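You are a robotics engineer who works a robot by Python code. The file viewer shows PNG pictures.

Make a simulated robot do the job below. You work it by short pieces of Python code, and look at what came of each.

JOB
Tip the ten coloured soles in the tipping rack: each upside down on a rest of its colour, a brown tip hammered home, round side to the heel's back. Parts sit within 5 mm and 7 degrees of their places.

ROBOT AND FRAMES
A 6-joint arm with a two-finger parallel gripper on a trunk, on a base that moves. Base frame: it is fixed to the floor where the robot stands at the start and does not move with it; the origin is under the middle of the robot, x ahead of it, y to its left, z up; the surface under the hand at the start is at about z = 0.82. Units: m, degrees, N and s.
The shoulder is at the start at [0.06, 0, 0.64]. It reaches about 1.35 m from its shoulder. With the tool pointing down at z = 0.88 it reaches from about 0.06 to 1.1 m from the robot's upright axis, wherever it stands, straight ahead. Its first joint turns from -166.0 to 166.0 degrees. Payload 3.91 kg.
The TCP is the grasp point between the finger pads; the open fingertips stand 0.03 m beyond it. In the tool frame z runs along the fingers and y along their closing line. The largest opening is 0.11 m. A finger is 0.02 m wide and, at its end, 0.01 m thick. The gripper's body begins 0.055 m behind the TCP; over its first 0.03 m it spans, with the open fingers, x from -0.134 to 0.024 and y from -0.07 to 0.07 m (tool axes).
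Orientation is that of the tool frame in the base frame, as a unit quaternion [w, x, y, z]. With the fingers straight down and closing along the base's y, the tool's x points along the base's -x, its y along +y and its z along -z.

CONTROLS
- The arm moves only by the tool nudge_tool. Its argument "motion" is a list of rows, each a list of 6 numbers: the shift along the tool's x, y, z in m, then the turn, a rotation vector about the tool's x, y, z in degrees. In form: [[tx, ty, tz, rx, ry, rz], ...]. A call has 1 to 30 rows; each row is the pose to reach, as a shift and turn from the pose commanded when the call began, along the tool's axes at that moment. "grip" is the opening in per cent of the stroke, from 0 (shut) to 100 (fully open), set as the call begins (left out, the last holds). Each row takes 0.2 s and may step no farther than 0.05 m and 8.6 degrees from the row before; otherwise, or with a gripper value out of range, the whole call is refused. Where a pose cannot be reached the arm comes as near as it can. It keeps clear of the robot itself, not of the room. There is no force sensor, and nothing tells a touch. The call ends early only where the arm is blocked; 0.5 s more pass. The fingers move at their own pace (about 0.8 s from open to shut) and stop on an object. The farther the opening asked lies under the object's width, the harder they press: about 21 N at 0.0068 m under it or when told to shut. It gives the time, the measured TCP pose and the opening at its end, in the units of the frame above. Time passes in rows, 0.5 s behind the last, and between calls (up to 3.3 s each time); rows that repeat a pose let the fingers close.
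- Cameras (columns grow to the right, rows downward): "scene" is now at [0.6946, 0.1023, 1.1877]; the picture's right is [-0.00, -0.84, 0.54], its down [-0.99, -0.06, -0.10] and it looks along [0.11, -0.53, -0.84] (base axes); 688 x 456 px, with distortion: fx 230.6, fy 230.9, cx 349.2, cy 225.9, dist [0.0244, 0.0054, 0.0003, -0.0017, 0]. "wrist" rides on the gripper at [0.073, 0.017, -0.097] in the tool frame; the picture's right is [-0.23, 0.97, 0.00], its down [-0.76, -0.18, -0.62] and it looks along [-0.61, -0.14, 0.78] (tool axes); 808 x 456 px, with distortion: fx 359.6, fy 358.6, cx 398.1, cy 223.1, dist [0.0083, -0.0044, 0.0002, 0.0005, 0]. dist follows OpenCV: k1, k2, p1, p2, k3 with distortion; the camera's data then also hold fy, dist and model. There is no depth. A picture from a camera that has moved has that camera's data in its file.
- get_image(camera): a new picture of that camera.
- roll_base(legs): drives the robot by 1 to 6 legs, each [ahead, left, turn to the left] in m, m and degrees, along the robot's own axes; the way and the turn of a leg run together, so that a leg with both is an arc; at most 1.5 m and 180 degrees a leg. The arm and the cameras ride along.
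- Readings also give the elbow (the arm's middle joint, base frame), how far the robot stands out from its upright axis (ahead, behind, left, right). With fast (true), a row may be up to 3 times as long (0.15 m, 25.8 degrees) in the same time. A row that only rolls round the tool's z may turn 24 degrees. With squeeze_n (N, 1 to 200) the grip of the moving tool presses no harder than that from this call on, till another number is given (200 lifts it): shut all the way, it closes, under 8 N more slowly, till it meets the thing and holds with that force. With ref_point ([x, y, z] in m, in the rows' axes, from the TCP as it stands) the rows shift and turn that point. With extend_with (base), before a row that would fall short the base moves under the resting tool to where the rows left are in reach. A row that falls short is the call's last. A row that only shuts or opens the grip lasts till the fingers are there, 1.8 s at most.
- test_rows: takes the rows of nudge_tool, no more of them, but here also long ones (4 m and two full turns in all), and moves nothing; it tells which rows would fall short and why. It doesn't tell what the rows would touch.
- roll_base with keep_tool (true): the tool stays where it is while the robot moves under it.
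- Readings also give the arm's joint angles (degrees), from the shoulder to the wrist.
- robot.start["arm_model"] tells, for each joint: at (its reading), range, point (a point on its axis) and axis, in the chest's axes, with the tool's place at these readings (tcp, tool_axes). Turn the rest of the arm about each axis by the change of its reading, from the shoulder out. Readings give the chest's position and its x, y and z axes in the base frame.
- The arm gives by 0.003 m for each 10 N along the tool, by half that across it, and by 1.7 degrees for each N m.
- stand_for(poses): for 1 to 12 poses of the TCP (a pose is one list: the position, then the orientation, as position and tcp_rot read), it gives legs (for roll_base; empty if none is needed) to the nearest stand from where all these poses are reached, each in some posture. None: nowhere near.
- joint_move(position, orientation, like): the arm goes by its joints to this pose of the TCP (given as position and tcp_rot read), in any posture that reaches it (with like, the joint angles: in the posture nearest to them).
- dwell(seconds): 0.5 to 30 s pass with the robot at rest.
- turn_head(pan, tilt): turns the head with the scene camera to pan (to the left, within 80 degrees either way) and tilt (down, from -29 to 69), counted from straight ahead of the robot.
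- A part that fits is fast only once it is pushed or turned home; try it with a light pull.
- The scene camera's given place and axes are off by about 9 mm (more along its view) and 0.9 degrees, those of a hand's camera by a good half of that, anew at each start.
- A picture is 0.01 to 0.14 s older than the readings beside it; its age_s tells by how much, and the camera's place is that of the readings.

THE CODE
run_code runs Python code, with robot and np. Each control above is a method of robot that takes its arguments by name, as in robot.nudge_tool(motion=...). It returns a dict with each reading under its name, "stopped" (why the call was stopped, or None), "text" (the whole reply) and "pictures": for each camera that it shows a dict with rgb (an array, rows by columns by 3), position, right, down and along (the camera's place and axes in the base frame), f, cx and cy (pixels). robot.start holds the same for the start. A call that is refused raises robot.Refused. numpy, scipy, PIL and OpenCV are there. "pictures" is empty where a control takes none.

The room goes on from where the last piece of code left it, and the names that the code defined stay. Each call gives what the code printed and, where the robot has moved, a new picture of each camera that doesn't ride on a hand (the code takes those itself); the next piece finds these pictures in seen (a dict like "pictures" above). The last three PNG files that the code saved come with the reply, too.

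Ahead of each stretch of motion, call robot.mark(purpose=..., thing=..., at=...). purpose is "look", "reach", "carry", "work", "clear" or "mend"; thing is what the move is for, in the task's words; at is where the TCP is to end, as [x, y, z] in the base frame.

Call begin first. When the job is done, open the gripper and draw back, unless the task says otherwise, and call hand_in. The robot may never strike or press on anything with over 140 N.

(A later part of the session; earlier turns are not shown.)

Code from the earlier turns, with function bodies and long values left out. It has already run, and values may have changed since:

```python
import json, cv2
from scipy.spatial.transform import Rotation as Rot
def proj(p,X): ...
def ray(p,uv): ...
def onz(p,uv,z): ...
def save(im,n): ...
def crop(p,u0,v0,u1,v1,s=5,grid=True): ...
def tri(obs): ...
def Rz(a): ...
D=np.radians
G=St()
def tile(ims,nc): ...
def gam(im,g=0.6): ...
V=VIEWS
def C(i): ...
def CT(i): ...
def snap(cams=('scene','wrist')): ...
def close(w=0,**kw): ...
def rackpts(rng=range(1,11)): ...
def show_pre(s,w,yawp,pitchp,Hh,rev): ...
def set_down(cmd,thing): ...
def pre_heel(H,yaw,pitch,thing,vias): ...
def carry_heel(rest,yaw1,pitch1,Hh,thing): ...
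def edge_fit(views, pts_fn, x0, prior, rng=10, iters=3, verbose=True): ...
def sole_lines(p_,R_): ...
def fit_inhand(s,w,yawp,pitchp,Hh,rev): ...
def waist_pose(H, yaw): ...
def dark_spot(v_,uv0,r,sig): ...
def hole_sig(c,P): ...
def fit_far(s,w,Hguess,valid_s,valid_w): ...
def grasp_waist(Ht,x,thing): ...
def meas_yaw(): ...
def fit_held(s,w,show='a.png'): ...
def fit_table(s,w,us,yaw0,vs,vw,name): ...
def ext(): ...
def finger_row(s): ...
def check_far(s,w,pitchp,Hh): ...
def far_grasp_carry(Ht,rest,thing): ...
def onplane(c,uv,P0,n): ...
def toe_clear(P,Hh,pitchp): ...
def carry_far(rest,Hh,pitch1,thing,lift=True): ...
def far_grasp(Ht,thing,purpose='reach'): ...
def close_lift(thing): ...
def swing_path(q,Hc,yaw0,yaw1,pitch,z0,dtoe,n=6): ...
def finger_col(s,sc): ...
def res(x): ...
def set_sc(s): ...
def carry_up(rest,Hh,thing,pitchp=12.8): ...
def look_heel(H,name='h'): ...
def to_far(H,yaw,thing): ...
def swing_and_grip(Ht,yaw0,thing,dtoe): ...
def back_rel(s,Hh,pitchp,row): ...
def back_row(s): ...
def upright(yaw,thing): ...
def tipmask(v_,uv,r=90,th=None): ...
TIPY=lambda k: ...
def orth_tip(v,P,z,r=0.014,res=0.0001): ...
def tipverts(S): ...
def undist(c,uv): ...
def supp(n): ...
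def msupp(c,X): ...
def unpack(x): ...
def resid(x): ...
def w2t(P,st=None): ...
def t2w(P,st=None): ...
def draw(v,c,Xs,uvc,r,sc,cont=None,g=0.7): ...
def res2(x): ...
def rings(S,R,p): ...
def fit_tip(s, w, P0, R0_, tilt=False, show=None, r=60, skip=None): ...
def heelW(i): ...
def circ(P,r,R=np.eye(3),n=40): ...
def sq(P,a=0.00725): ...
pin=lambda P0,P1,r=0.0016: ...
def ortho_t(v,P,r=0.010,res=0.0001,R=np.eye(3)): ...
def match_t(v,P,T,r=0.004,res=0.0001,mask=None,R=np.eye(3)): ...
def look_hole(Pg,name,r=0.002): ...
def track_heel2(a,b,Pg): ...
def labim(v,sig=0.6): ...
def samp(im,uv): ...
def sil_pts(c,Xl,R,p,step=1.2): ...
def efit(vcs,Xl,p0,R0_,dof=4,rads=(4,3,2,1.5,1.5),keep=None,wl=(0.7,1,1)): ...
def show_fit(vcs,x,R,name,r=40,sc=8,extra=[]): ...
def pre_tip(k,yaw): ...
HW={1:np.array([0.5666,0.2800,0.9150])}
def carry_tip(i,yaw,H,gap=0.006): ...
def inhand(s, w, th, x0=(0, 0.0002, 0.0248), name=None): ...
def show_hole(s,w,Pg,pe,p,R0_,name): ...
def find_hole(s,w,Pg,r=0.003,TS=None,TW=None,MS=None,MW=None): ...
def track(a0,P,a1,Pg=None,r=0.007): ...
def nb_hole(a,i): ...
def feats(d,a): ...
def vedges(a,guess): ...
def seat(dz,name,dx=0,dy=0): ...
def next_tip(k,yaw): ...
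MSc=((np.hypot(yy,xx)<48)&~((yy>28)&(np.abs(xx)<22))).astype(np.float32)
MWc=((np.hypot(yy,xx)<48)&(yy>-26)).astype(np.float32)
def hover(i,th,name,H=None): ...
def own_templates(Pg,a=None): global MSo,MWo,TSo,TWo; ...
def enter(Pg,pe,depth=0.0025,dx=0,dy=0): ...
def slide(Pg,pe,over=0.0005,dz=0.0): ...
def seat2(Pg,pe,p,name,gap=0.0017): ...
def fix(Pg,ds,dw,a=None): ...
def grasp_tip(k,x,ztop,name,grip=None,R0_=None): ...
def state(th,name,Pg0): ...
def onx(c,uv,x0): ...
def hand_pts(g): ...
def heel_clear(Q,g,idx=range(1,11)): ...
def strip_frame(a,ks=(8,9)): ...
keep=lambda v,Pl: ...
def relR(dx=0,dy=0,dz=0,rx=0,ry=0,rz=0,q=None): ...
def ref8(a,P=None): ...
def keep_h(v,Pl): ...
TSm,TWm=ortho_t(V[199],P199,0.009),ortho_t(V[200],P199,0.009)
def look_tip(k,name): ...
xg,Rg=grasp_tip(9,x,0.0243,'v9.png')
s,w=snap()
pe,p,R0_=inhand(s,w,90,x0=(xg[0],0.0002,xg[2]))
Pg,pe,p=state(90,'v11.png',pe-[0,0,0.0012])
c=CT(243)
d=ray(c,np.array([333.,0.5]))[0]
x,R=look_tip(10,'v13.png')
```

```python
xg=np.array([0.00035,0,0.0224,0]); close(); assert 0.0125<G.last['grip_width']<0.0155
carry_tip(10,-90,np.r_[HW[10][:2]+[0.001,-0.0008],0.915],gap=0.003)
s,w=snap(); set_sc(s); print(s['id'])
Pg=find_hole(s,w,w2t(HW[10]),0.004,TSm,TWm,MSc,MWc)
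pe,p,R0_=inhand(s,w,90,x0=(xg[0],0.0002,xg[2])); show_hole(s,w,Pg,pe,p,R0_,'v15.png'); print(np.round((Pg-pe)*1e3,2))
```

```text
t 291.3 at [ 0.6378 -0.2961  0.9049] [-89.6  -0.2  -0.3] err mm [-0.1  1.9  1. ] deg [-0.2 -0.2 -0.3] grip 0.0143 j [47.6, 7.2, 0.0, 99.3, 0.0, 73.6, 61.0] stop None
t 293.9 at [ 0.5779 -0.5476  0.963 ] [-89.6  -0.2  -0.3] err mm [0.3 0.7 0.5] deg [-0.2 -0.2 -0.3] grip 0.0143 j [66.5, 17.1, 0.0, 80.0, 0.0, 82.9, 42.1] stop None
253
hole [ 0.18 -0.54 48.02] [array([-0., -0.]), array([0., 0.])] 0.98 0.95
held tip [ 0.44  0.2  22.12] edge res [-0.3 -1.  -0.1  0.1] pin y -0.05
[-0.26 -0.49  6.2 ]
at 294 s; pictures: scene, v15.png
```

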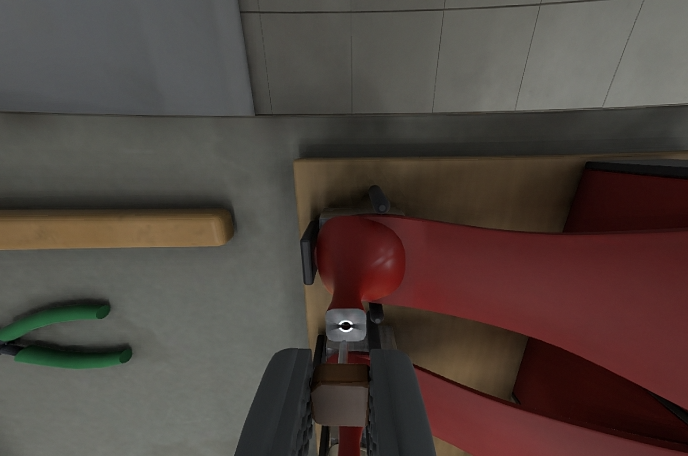

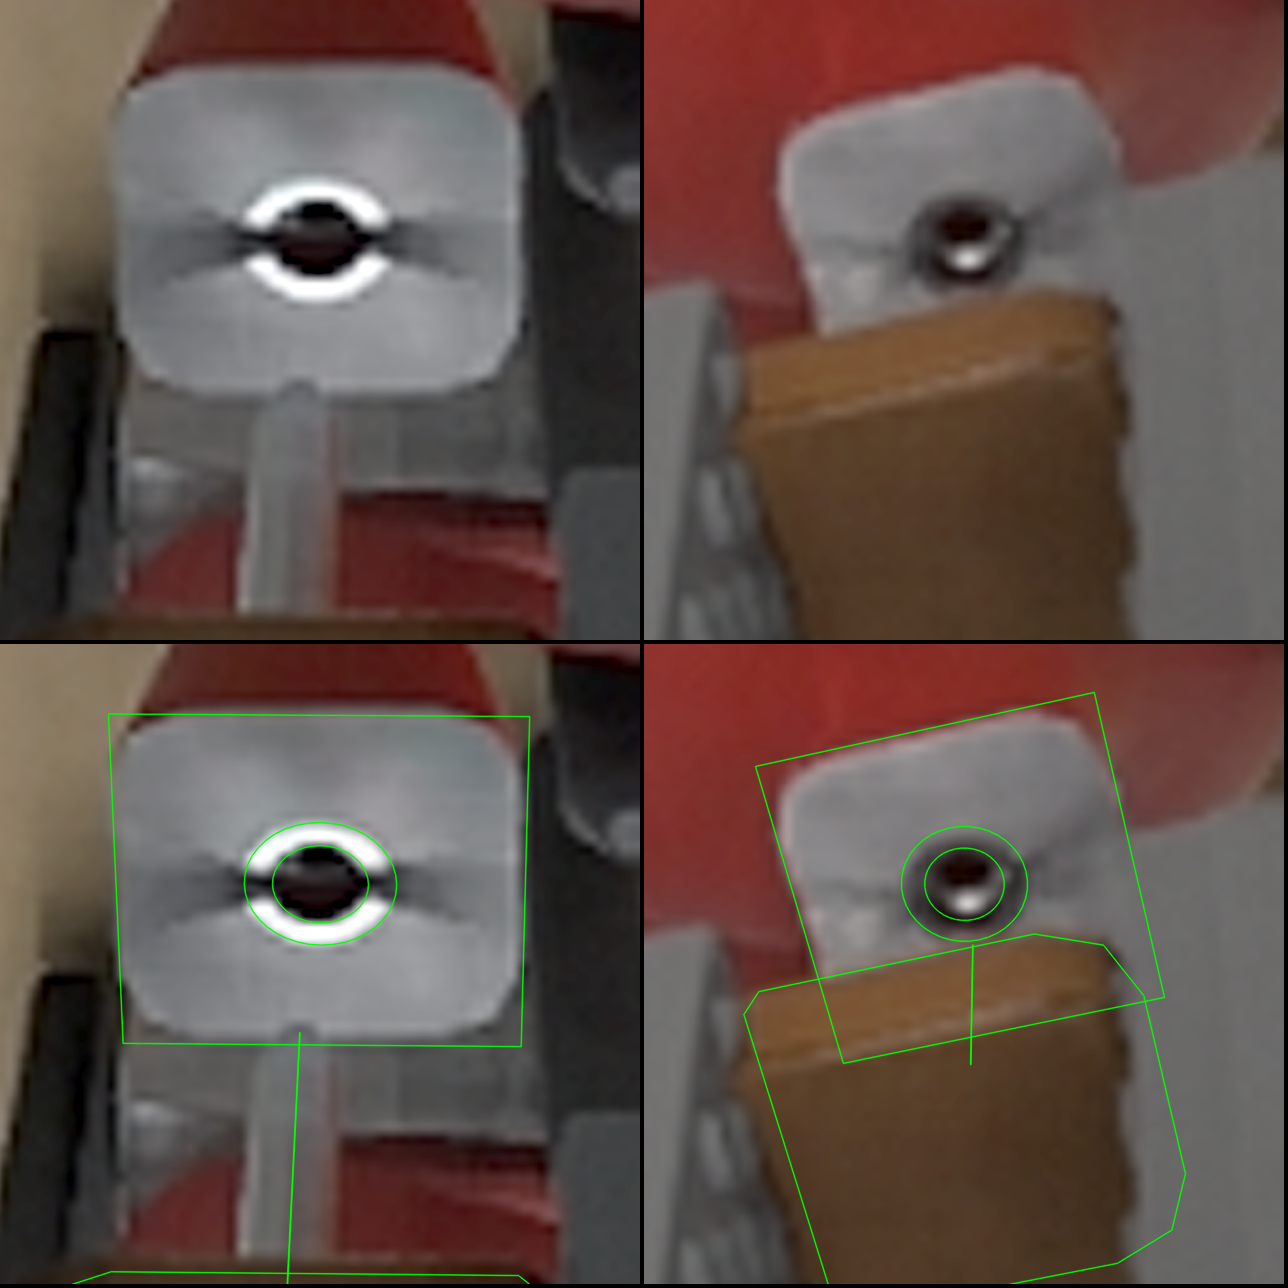

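```python
HW[10]=t2w(Pg); own_templates(Pg); enter(Pg,pe,dy=0.0001)
Pg,pe,p=state(90,'v16.png',pe-[0,0,0.0012])
```

```text
t 294.8 at [ 0.577  -0.5487  0.9564] [-89.6  -0.1  -0.2] err mm [-0.2 -0.1  2.6] deg [-0.2 -0.1 -0.2] grip 0.0143 j [66.5, 17.0, 0.0, 80.8, -0.1, 82.0, 42.1] stop None
sank 6.6 of 8.7
255
hole [-0.43  0.07 41.52] [array([-0., -0.]), array([0., 0.])] 0.92 0.93
held tip [ 0.44  0.2  22.14] edge res [-0.4 -1.1  0.   0. ] pin y -0.05
hole - pin [-0.87  0.12 -0.32]
at 295 s; pictures: scene, v16.png
```

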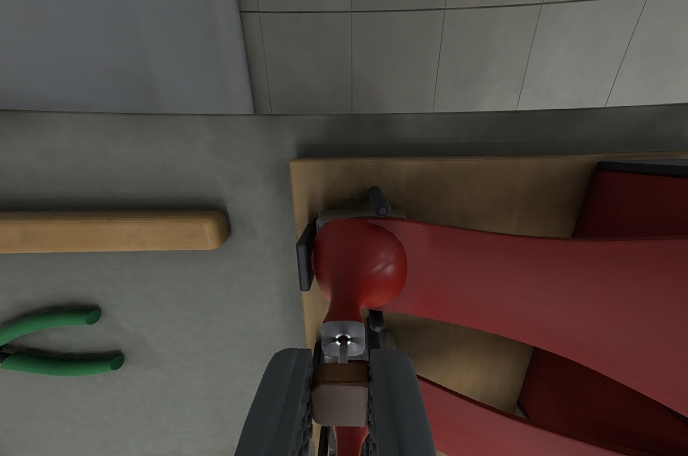

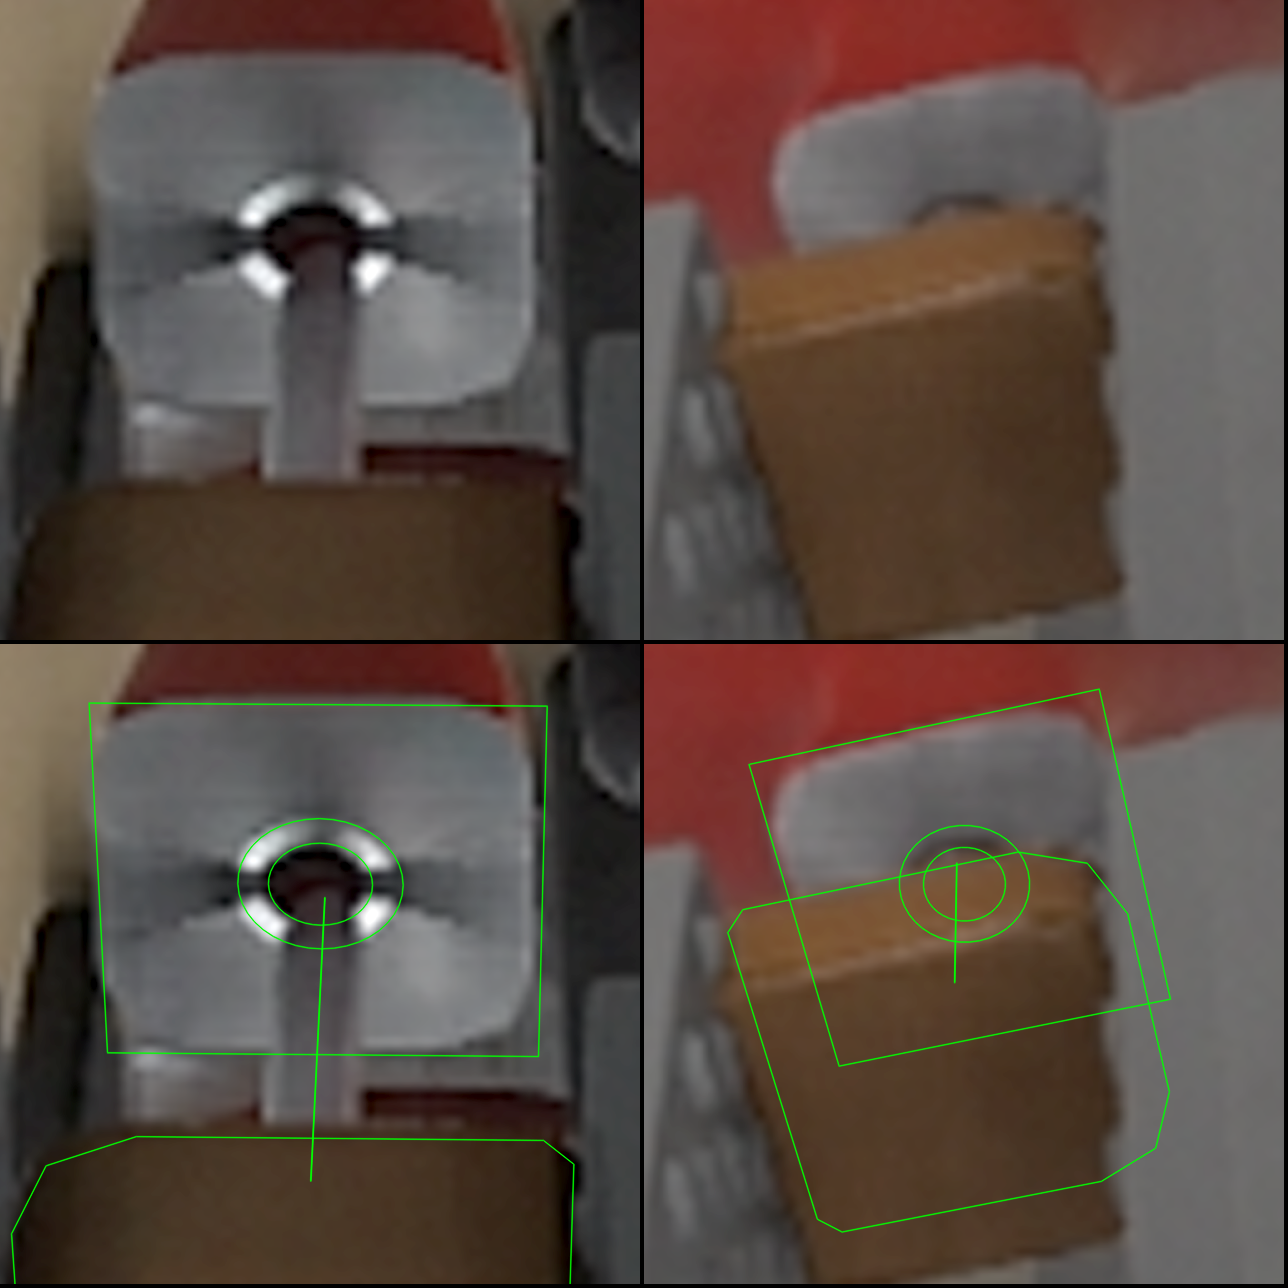

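```python
slide(Pg,pe,over=0.0003,dz=-0.0004)
Pg,pe,p=state(90,'v17.png',pe-[0,0,0.0015])
assert (Pg-pe)[2]<-0.0013
seat2(Pg,pe,p,'v18.png',gap=0.0012)
```

```text
t 295.6 at [ 0.5778 -0.5484  0.9524] [-89.6  -0.2  -0.3] err mm [ 0.5  1.4 -1.8] deg [-0.2 -0.2 -0.3] grip 0.0143 j [66.6, 17.1, 0.0, 80.9, 0.0, 82.0, 42.0] stop None
sank 4.0
257
hole [ 0.67 -0.07 38.53] [array([-0., -0.]), array([0., 0.])] 0.82 0.92
held tip [ 0.41  0.2  22.12] edge res [-0.3 -1.1 -0.1  0.1] pin y 0.0
hole - pin [ 0.25 -0.07 -3.29]
t 296.5 at [ 0.5762 -0.5482  0.9469] [-89.6  -0.2  -0.1] err mm [-1.1  1.3  0.3] deg [-0.2 -0.2 -0.1] grip 0.0143 j [66.6, 17.1, 0.0, 81.7, 0.0, 81.2, 42.0] stop None
sank 5.5 of 7.6
at 297 s; pictures: scene, v17.png, v18.png
```

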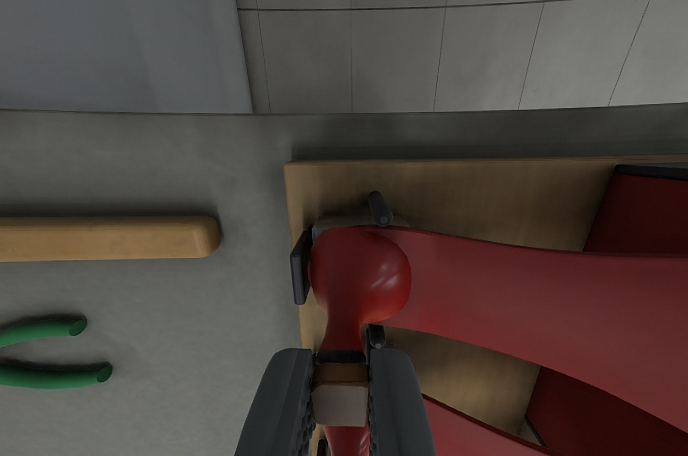

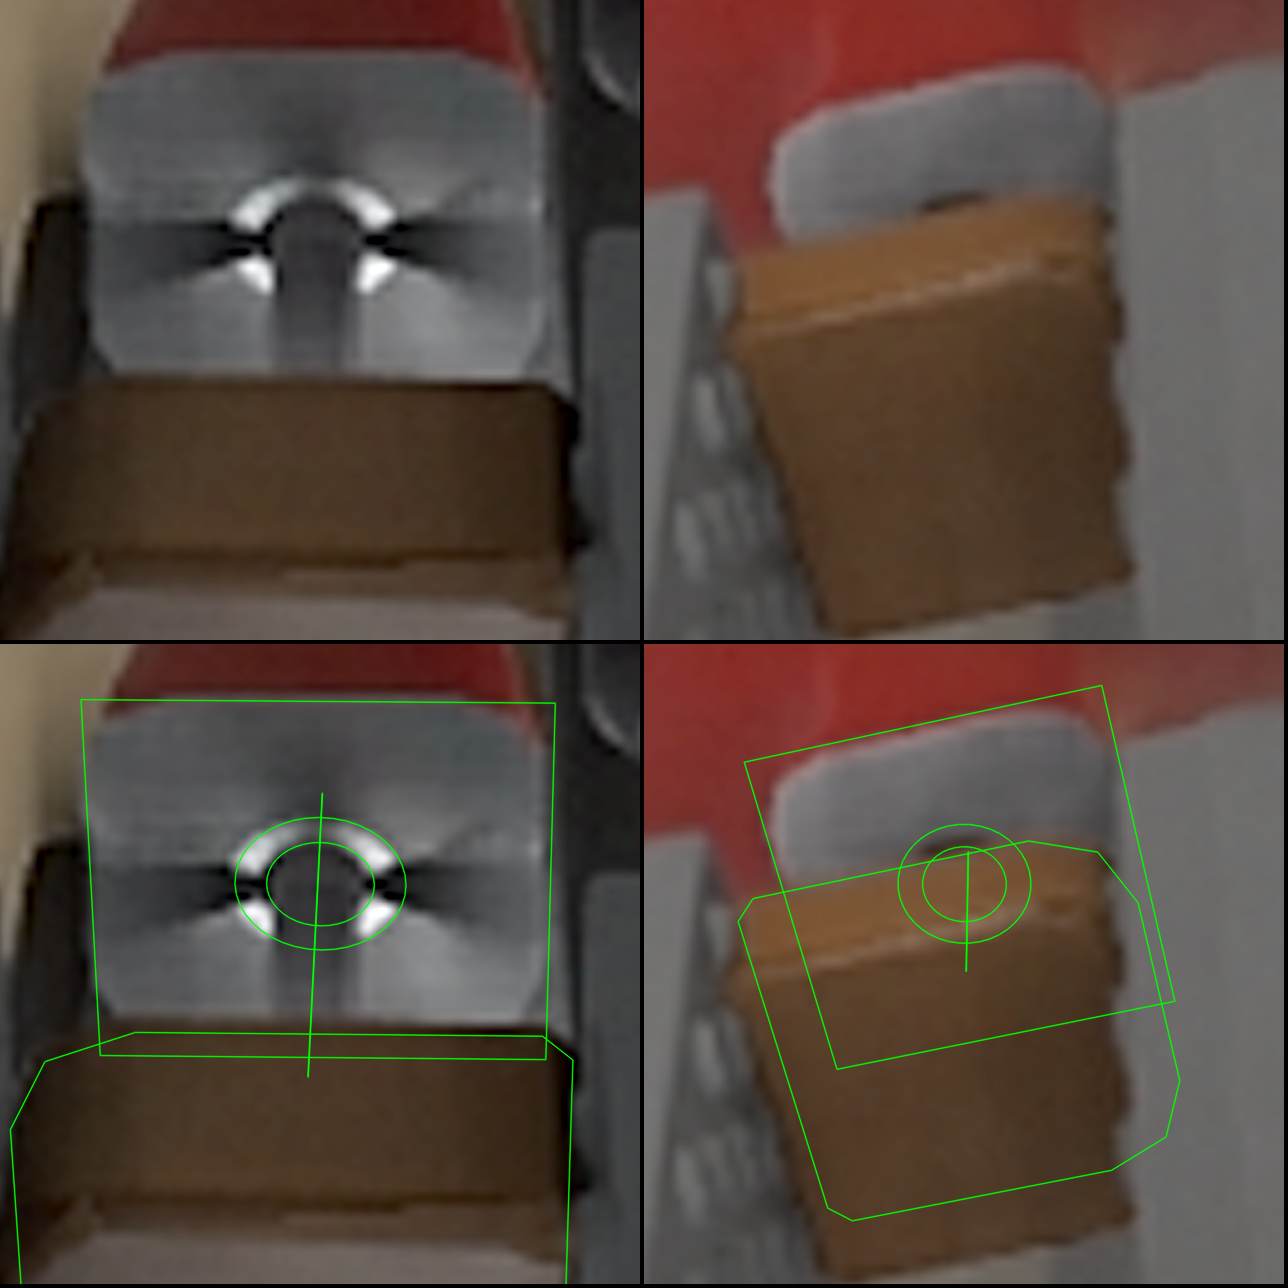

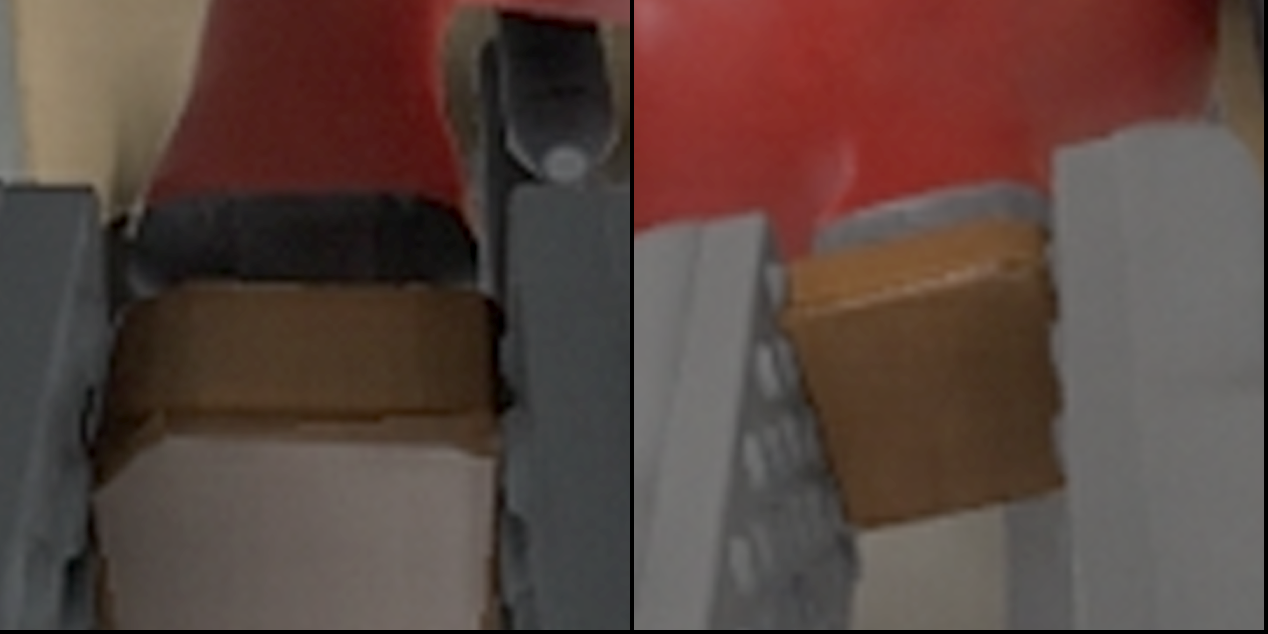

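```python
Hc=np.array([0.90,-0.56,0.833]); L=[]
for v in V:
    try: c=C(v['id'])
    except Exception as e: continue
    uv=proj(c,Hc); H_,W_=v['rgb'].shape[:2]
    if 10<uv[0]<W_-10 and 10<uv[1]<H_-10: L.append((round(float(np.linalg.norm(c['position']-Hc)),3),v['id'],np.round(uv)))
L.sort(key=lambda a:a[0]); print(L[:40])
ims=[]
for d_,i,uv in L[:20]:
    r=int(np.clip(C(i)['f']*0.09/d_,30,130)); im=draw(V[i],C(i),[],uv,r,150/r,g=0.7); cv2.putText(im,str(i),(4,16),0,0.6,(255,255,0),1); ims.append(im)
save(tile(ims,5),'w1.png')
```

```text
[(0.296, 52, array([ 97., 335.])), (0.317, 50, array([126., 287.])), (0.326, 54, array([150., 280.])), (0.444, 94, array([291., 376.])), (0.444, 252, array([782., 360.])), (0.452, 40, array([365., 408.])), (0.453, 250, array([762., 339.])), (0.46, 64, array([424., 236.])), (0.463, 92, array([284., 239.])), (0.466, 96, array([301., 329.])), (0.467, 38, array([371., 385.])), (0.471, 242, array([764., 379.])), (0.472, 62, array([421., 215.])), (0.481, 240, array([748., 360.])), (0.555, 220, array([579., 432.])), (0.562, 198, array([ 78., 432.])), (0.562, 212, array([546., 401.])), (0.563, 208, array([545., 400.])), (0.563, 214, array([546., 401.])), (0.568, 216, array([317., 410.])), (0.572, 206, array([540., 384.])), (0.572, 210, array([539., 383.])), (0.573, 196, array([ 91., 415.])), (0.581, 204, array([772., 377.])), (0.584, 106, array([253., 410.])), (0.585, 202, array([763., 367.])), (0.59, 200, array([756., 359.])), (0.601, 108, array([265., 368.])), (0.605, 104, array([252., 248.])), (0.628, 176, array([695., 443.])), (0.655, 164, array([ 12., 427.])), (0.663, 194, array([ 93., 426.])), (0.665, 192, array([ 99., 419.])), (0.668, 190, array([103., 412.])), (0.675, 72, array([110., 298.])), (0.68, 70, array([116., 263.])), (0.72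, 124, array([226., 431.])), (0.721, 122, array([226., 430.])), (0.727, 118, array([229., 424.])), (0.728, 100, array([ 19., 441.]))]
at 297 s; pictures: w1.png
```

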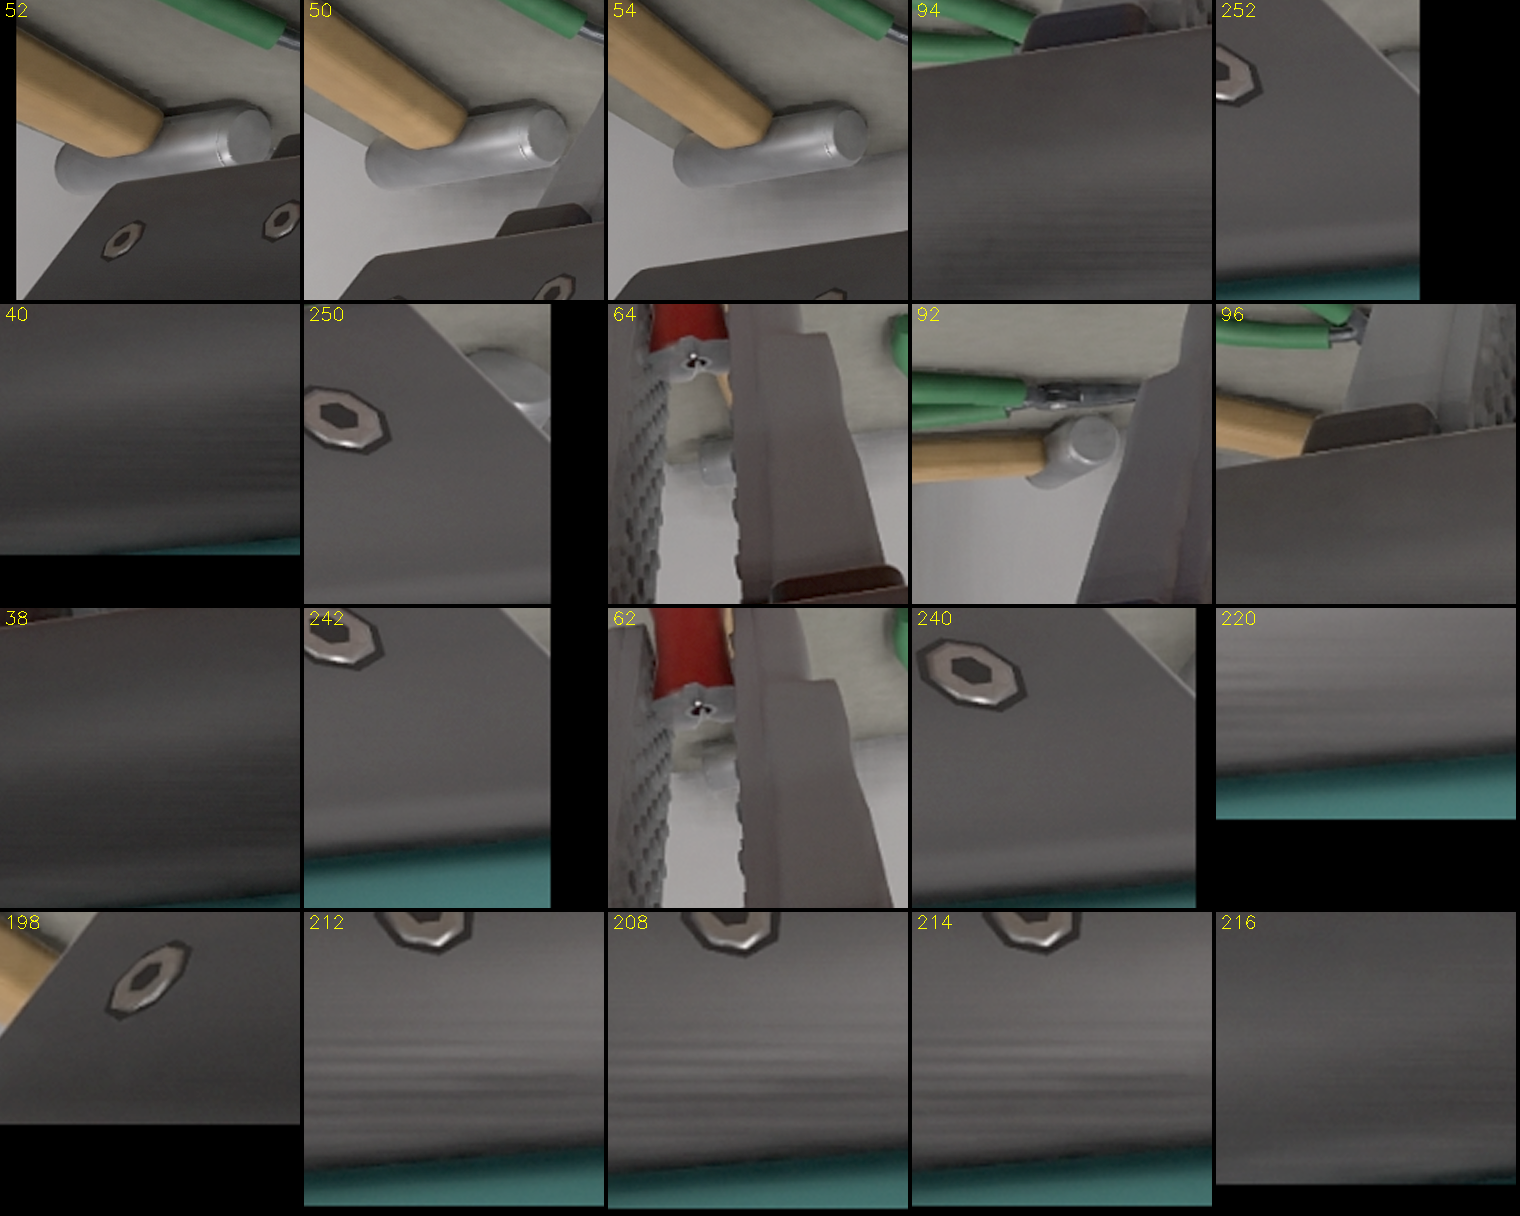

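```python
def cyl(P,ax,r,n=24):
    ax=np.array(ax,float); ax/=np.linalg.norm(ax); u=np.cross(ax,[0.3,0.5,0.8]); u/=np.linalg.norm(u); v=np.cross(ax,u); a=np.linspace(0,2*np.pi,n,endpoint=False)
    return P+r*(np.outer(np.cos(a),u)+np.outer(np.sin(a),v))
def ham_lines(Hh,Rh,hp):
    # Hh head centre; Rh: x along the handle to the head, y the head's axis; hp = (head r, half length, handle length, half width, half thickness)
    r,hl,Ln,hw,ht=hp; out=[cyl(np.array([0,s_*hl,0]),[0,1,0],r) for s_ in (1,-1)]
    xs=np.linspace(-r,-Ln,12)
    for a,b in ((1,1),(1,-1),(-1,1),(-1,-1)):
        l=np.c_[xs,np.full(12,a*hw),np.full(12,b*ht)]; out.append(np.r_[l,l[::-1]])
    for x_ in (-r,-Ln): out.append(np.array([[x_,hw,ht],[x_,-hw,ht],[x_,-hw,-ht],[x_,hw,-ht]]))
    return [o@Rh.T+Hh for o in out]
def ov(v,c,Xs,box,s_,g=0.7):
    u0,v0,u1,v1=box; im=np.ascontiguousarray(gam(crop(v,u0,v0,u1,v1,s_),g))
    for X in Xs: cv2.polylines(im,[np.int32((proj(c,X)-[u0,v0])*s_*16)],True,(0,255,0),1,cv2.LINE_AA,4)
    return im
save(tile([ov(V[54],C(54),[],(70,200,250,330),4.4),ov(V[92],C(92),[],(200,190,350,290),5.3),ov(V[243],C(243),[],(60,10,220,120),5),ov(V[253],C(253),[],(100,180,260,280),5)],2),'w2.png')
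print(onz(C(61),[[338,205],[369,205],[341,2],[369,2],[353,214]],0.832))
```

```text
[[ 0.6645 -0.5409  0.832 ]
 [ 0.6651 -0.565   0.832 ]
 [ 0.8675 -0.5363  0.832 ]
 [ 0.8677 -0.563   0.832 ]
 [ 0.6575 -0.5528  0.832 ]]
at 297 s; pictures: w2.png
```

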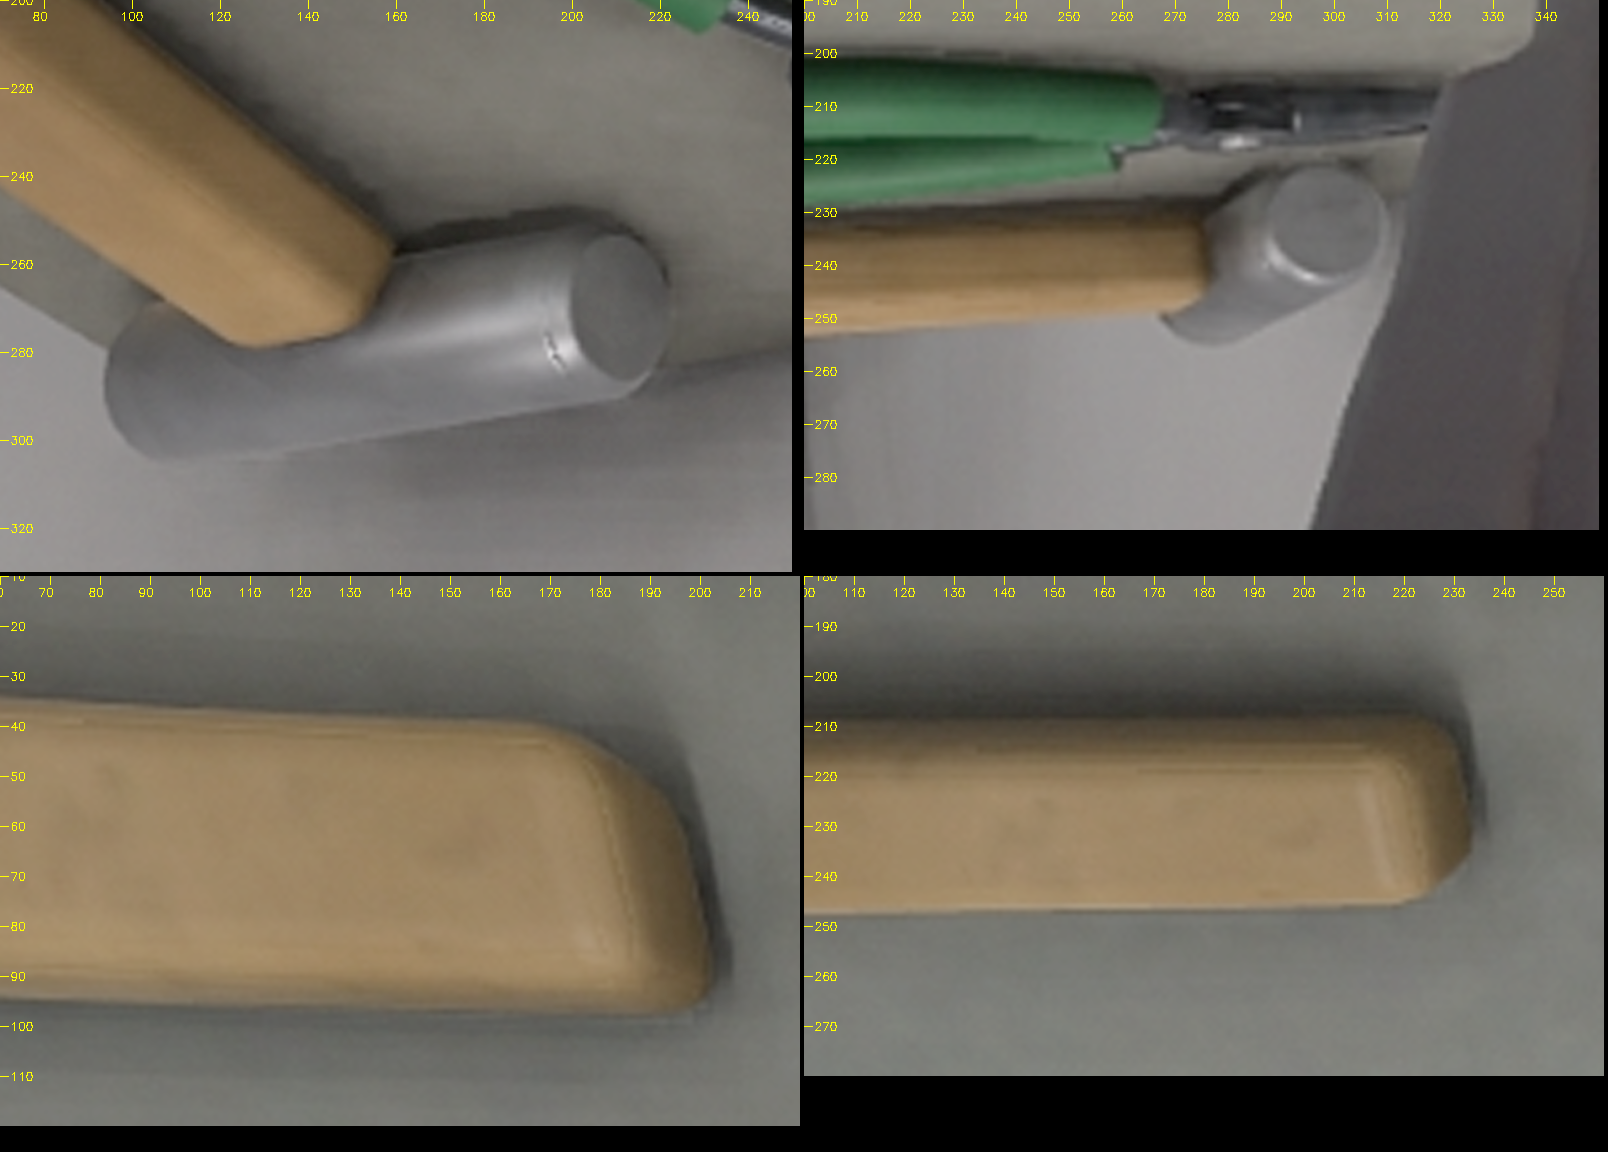

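```python
F,rs=tri([(C(54),np.array([211,270.])),(C(92),np.array([299,232.]))]); print('near face',F,rs)
HP=(0.0135,0.047,0.245,0.012,0.0085)
Rh0=Rz(D(1.0)); Hh0=F-Rh0[:,1]*HP[1]
Rh0=Rh0@Rot.from_rotvec([0,-1.1,0],degrees=True).as_matrix()
Xs=ham_lines(Hh0,Rh0,HP); print(Hh0)
save(tile([ov(V[54],C(54),Xs,(70,200,250,330),4.4),ov(V[92],C(92),Xs,(200,190,350,290),5.3),ov(V[243],C(243),Xs,(60,10,220,120),5),ov(V[253],C(253),Xs,(100,180,260,280),5)],2),'w3.png')
save(ov(V[61],C(61),Xs,(200,0,480,230),4),'w4.png')
```

```text
near face [ 0.9008 -0.511   0.8333] [array([0.3, 0.8]), array([-0.4, -0.4])]
[ 0.9016 -0.558   0.8333]
at 297 s; pictures: w3.png, w4.png
```

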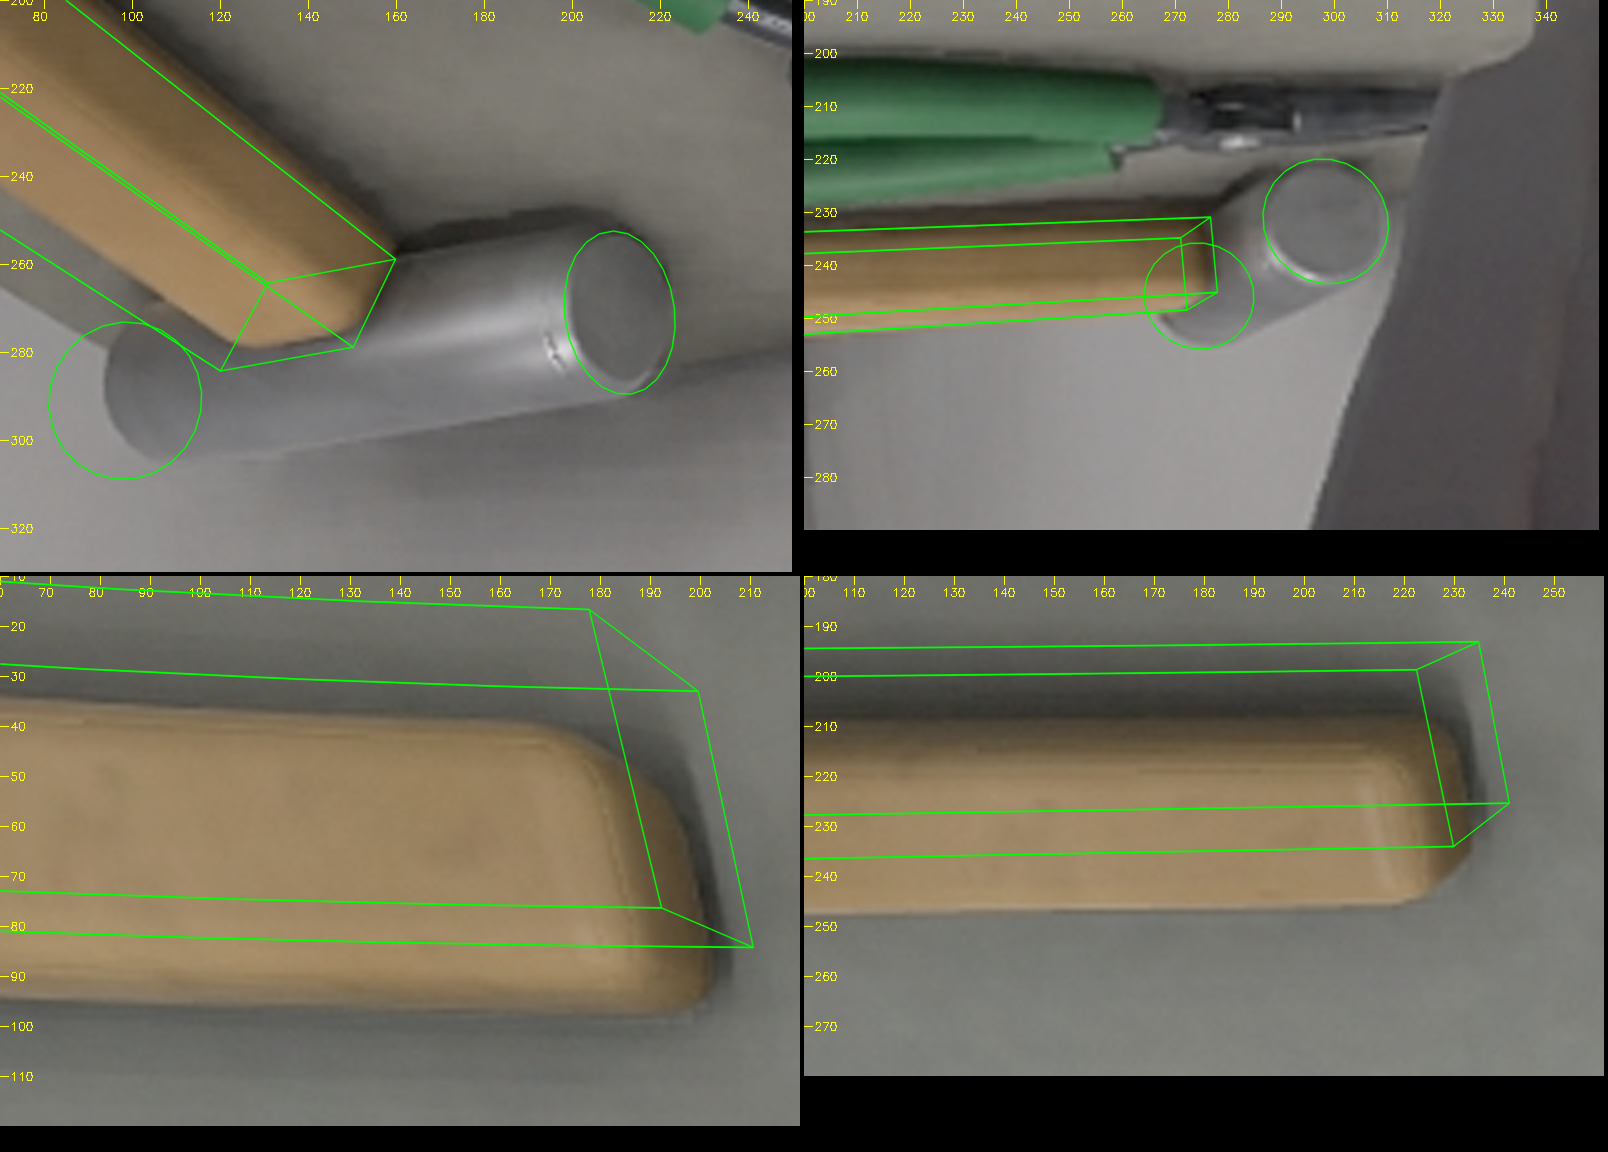

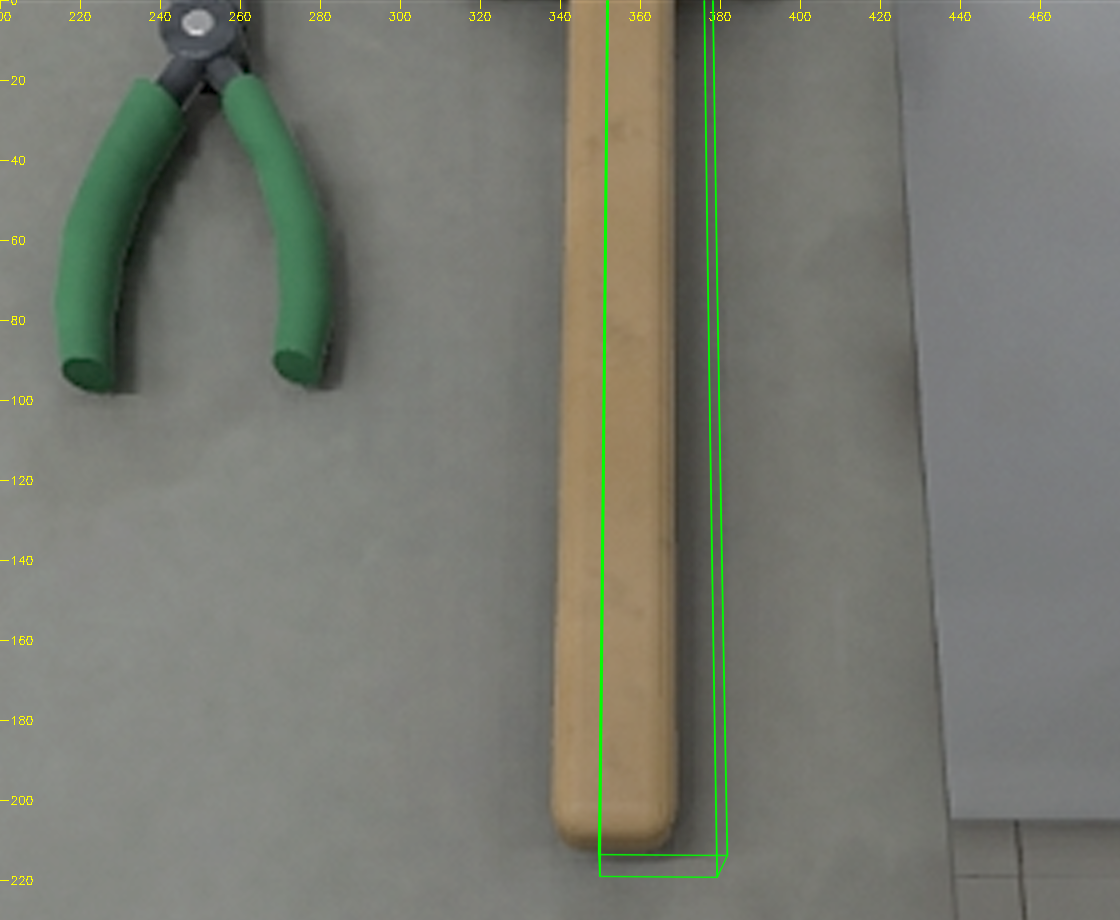

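```python
import pprint; pprint.pprint(robot.start['arm_model'],width=200)
print(G.last['text']); print([k for k in V[-1].keys()])
save(tile([crop(V[2],150,250,450,456,3.5),crop(V[3],0,0,688,456,1.55)],1),'w5.png')
```

```text
{'at': [-16.92, -4.89, 0.0, 87.75, 0.04, 96.96, 16.92],
 'axis': [[0.0025, 0.0005, -1.0], [-0.291, 0.9567, -0.0003], [0.0, 0.0, 0.0], [-0.291, 0.9567, -0.0003], [0.949, 0.2887, 0.1268], [-0.2911, 0.9567, 0.0004], [0.0052, 0.002, -1.0]],
 'point': [[-0.0012, -0.0002, -0.1493],
           [-0.0016, -0.0003, 0.0007],
           [-0.0166, -0.0048, 0.1778],
           [-0.0074, -0.0019, 0.5952],
           [0.1532, 0.047, 0.6633],
           [0.5063, 0.1544, 0.7105],
           [0.5067, 0.1545, 0.6405]],
 'range': [[-164.0, 164.0], [-84.0, 118.0], [0.0, 0.0], [2.0, 147.0], [-164.0, 164.0], [-115.0, 115.0], [-172.0, 172.0]],
 'slides': [False, False, False, False, False, False, False],
 'tcp': [0.5074, 0.1548, 0.5055],
 'tool_axes': [[-1.0, 0.0, -0.0052], [0.0, 1.0, 0.002], [0.0052, 0.002, -1.0]]}
time_s: 296.5
position: [0.3663, -0.7059, 0.9469]
tcp_rot: [-0.002, 0.812, 0.583, 0.001]
grip_width: 0.0143
joint angles: [66.6, 17.1, 0.0, 81.7, 0.0, 81.2, 42.0]
elbow: [0.1484, -0.2002, 1.1938]
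joints allow a turn about the tool's z of: [130.0, -210.0]
robot x, y, heading: [0.0026, 0.0002, -0.2]
stands out: [0.43, 0.305, 0.305, 0.827]
chest position: [0.0622, -0.0027, 0.6399]
chest axes: [[1.0, 0.0001, -0.0024], [-0.0001, 1.0, 0.0032], [0.0024, -0.0032, 1.0]]
head pan, tilt: [0.0, 20.1]
['position', 'right', 'down', 'along', 'f', 'cx', 'cy', 'fy', 'dist', 'model', 'age_s', 'rgb', 'cam', 'tp', 'tR', 'grip', 'head', 'q', 'id', 'st']
at 297 s; pictures: w5.png
```

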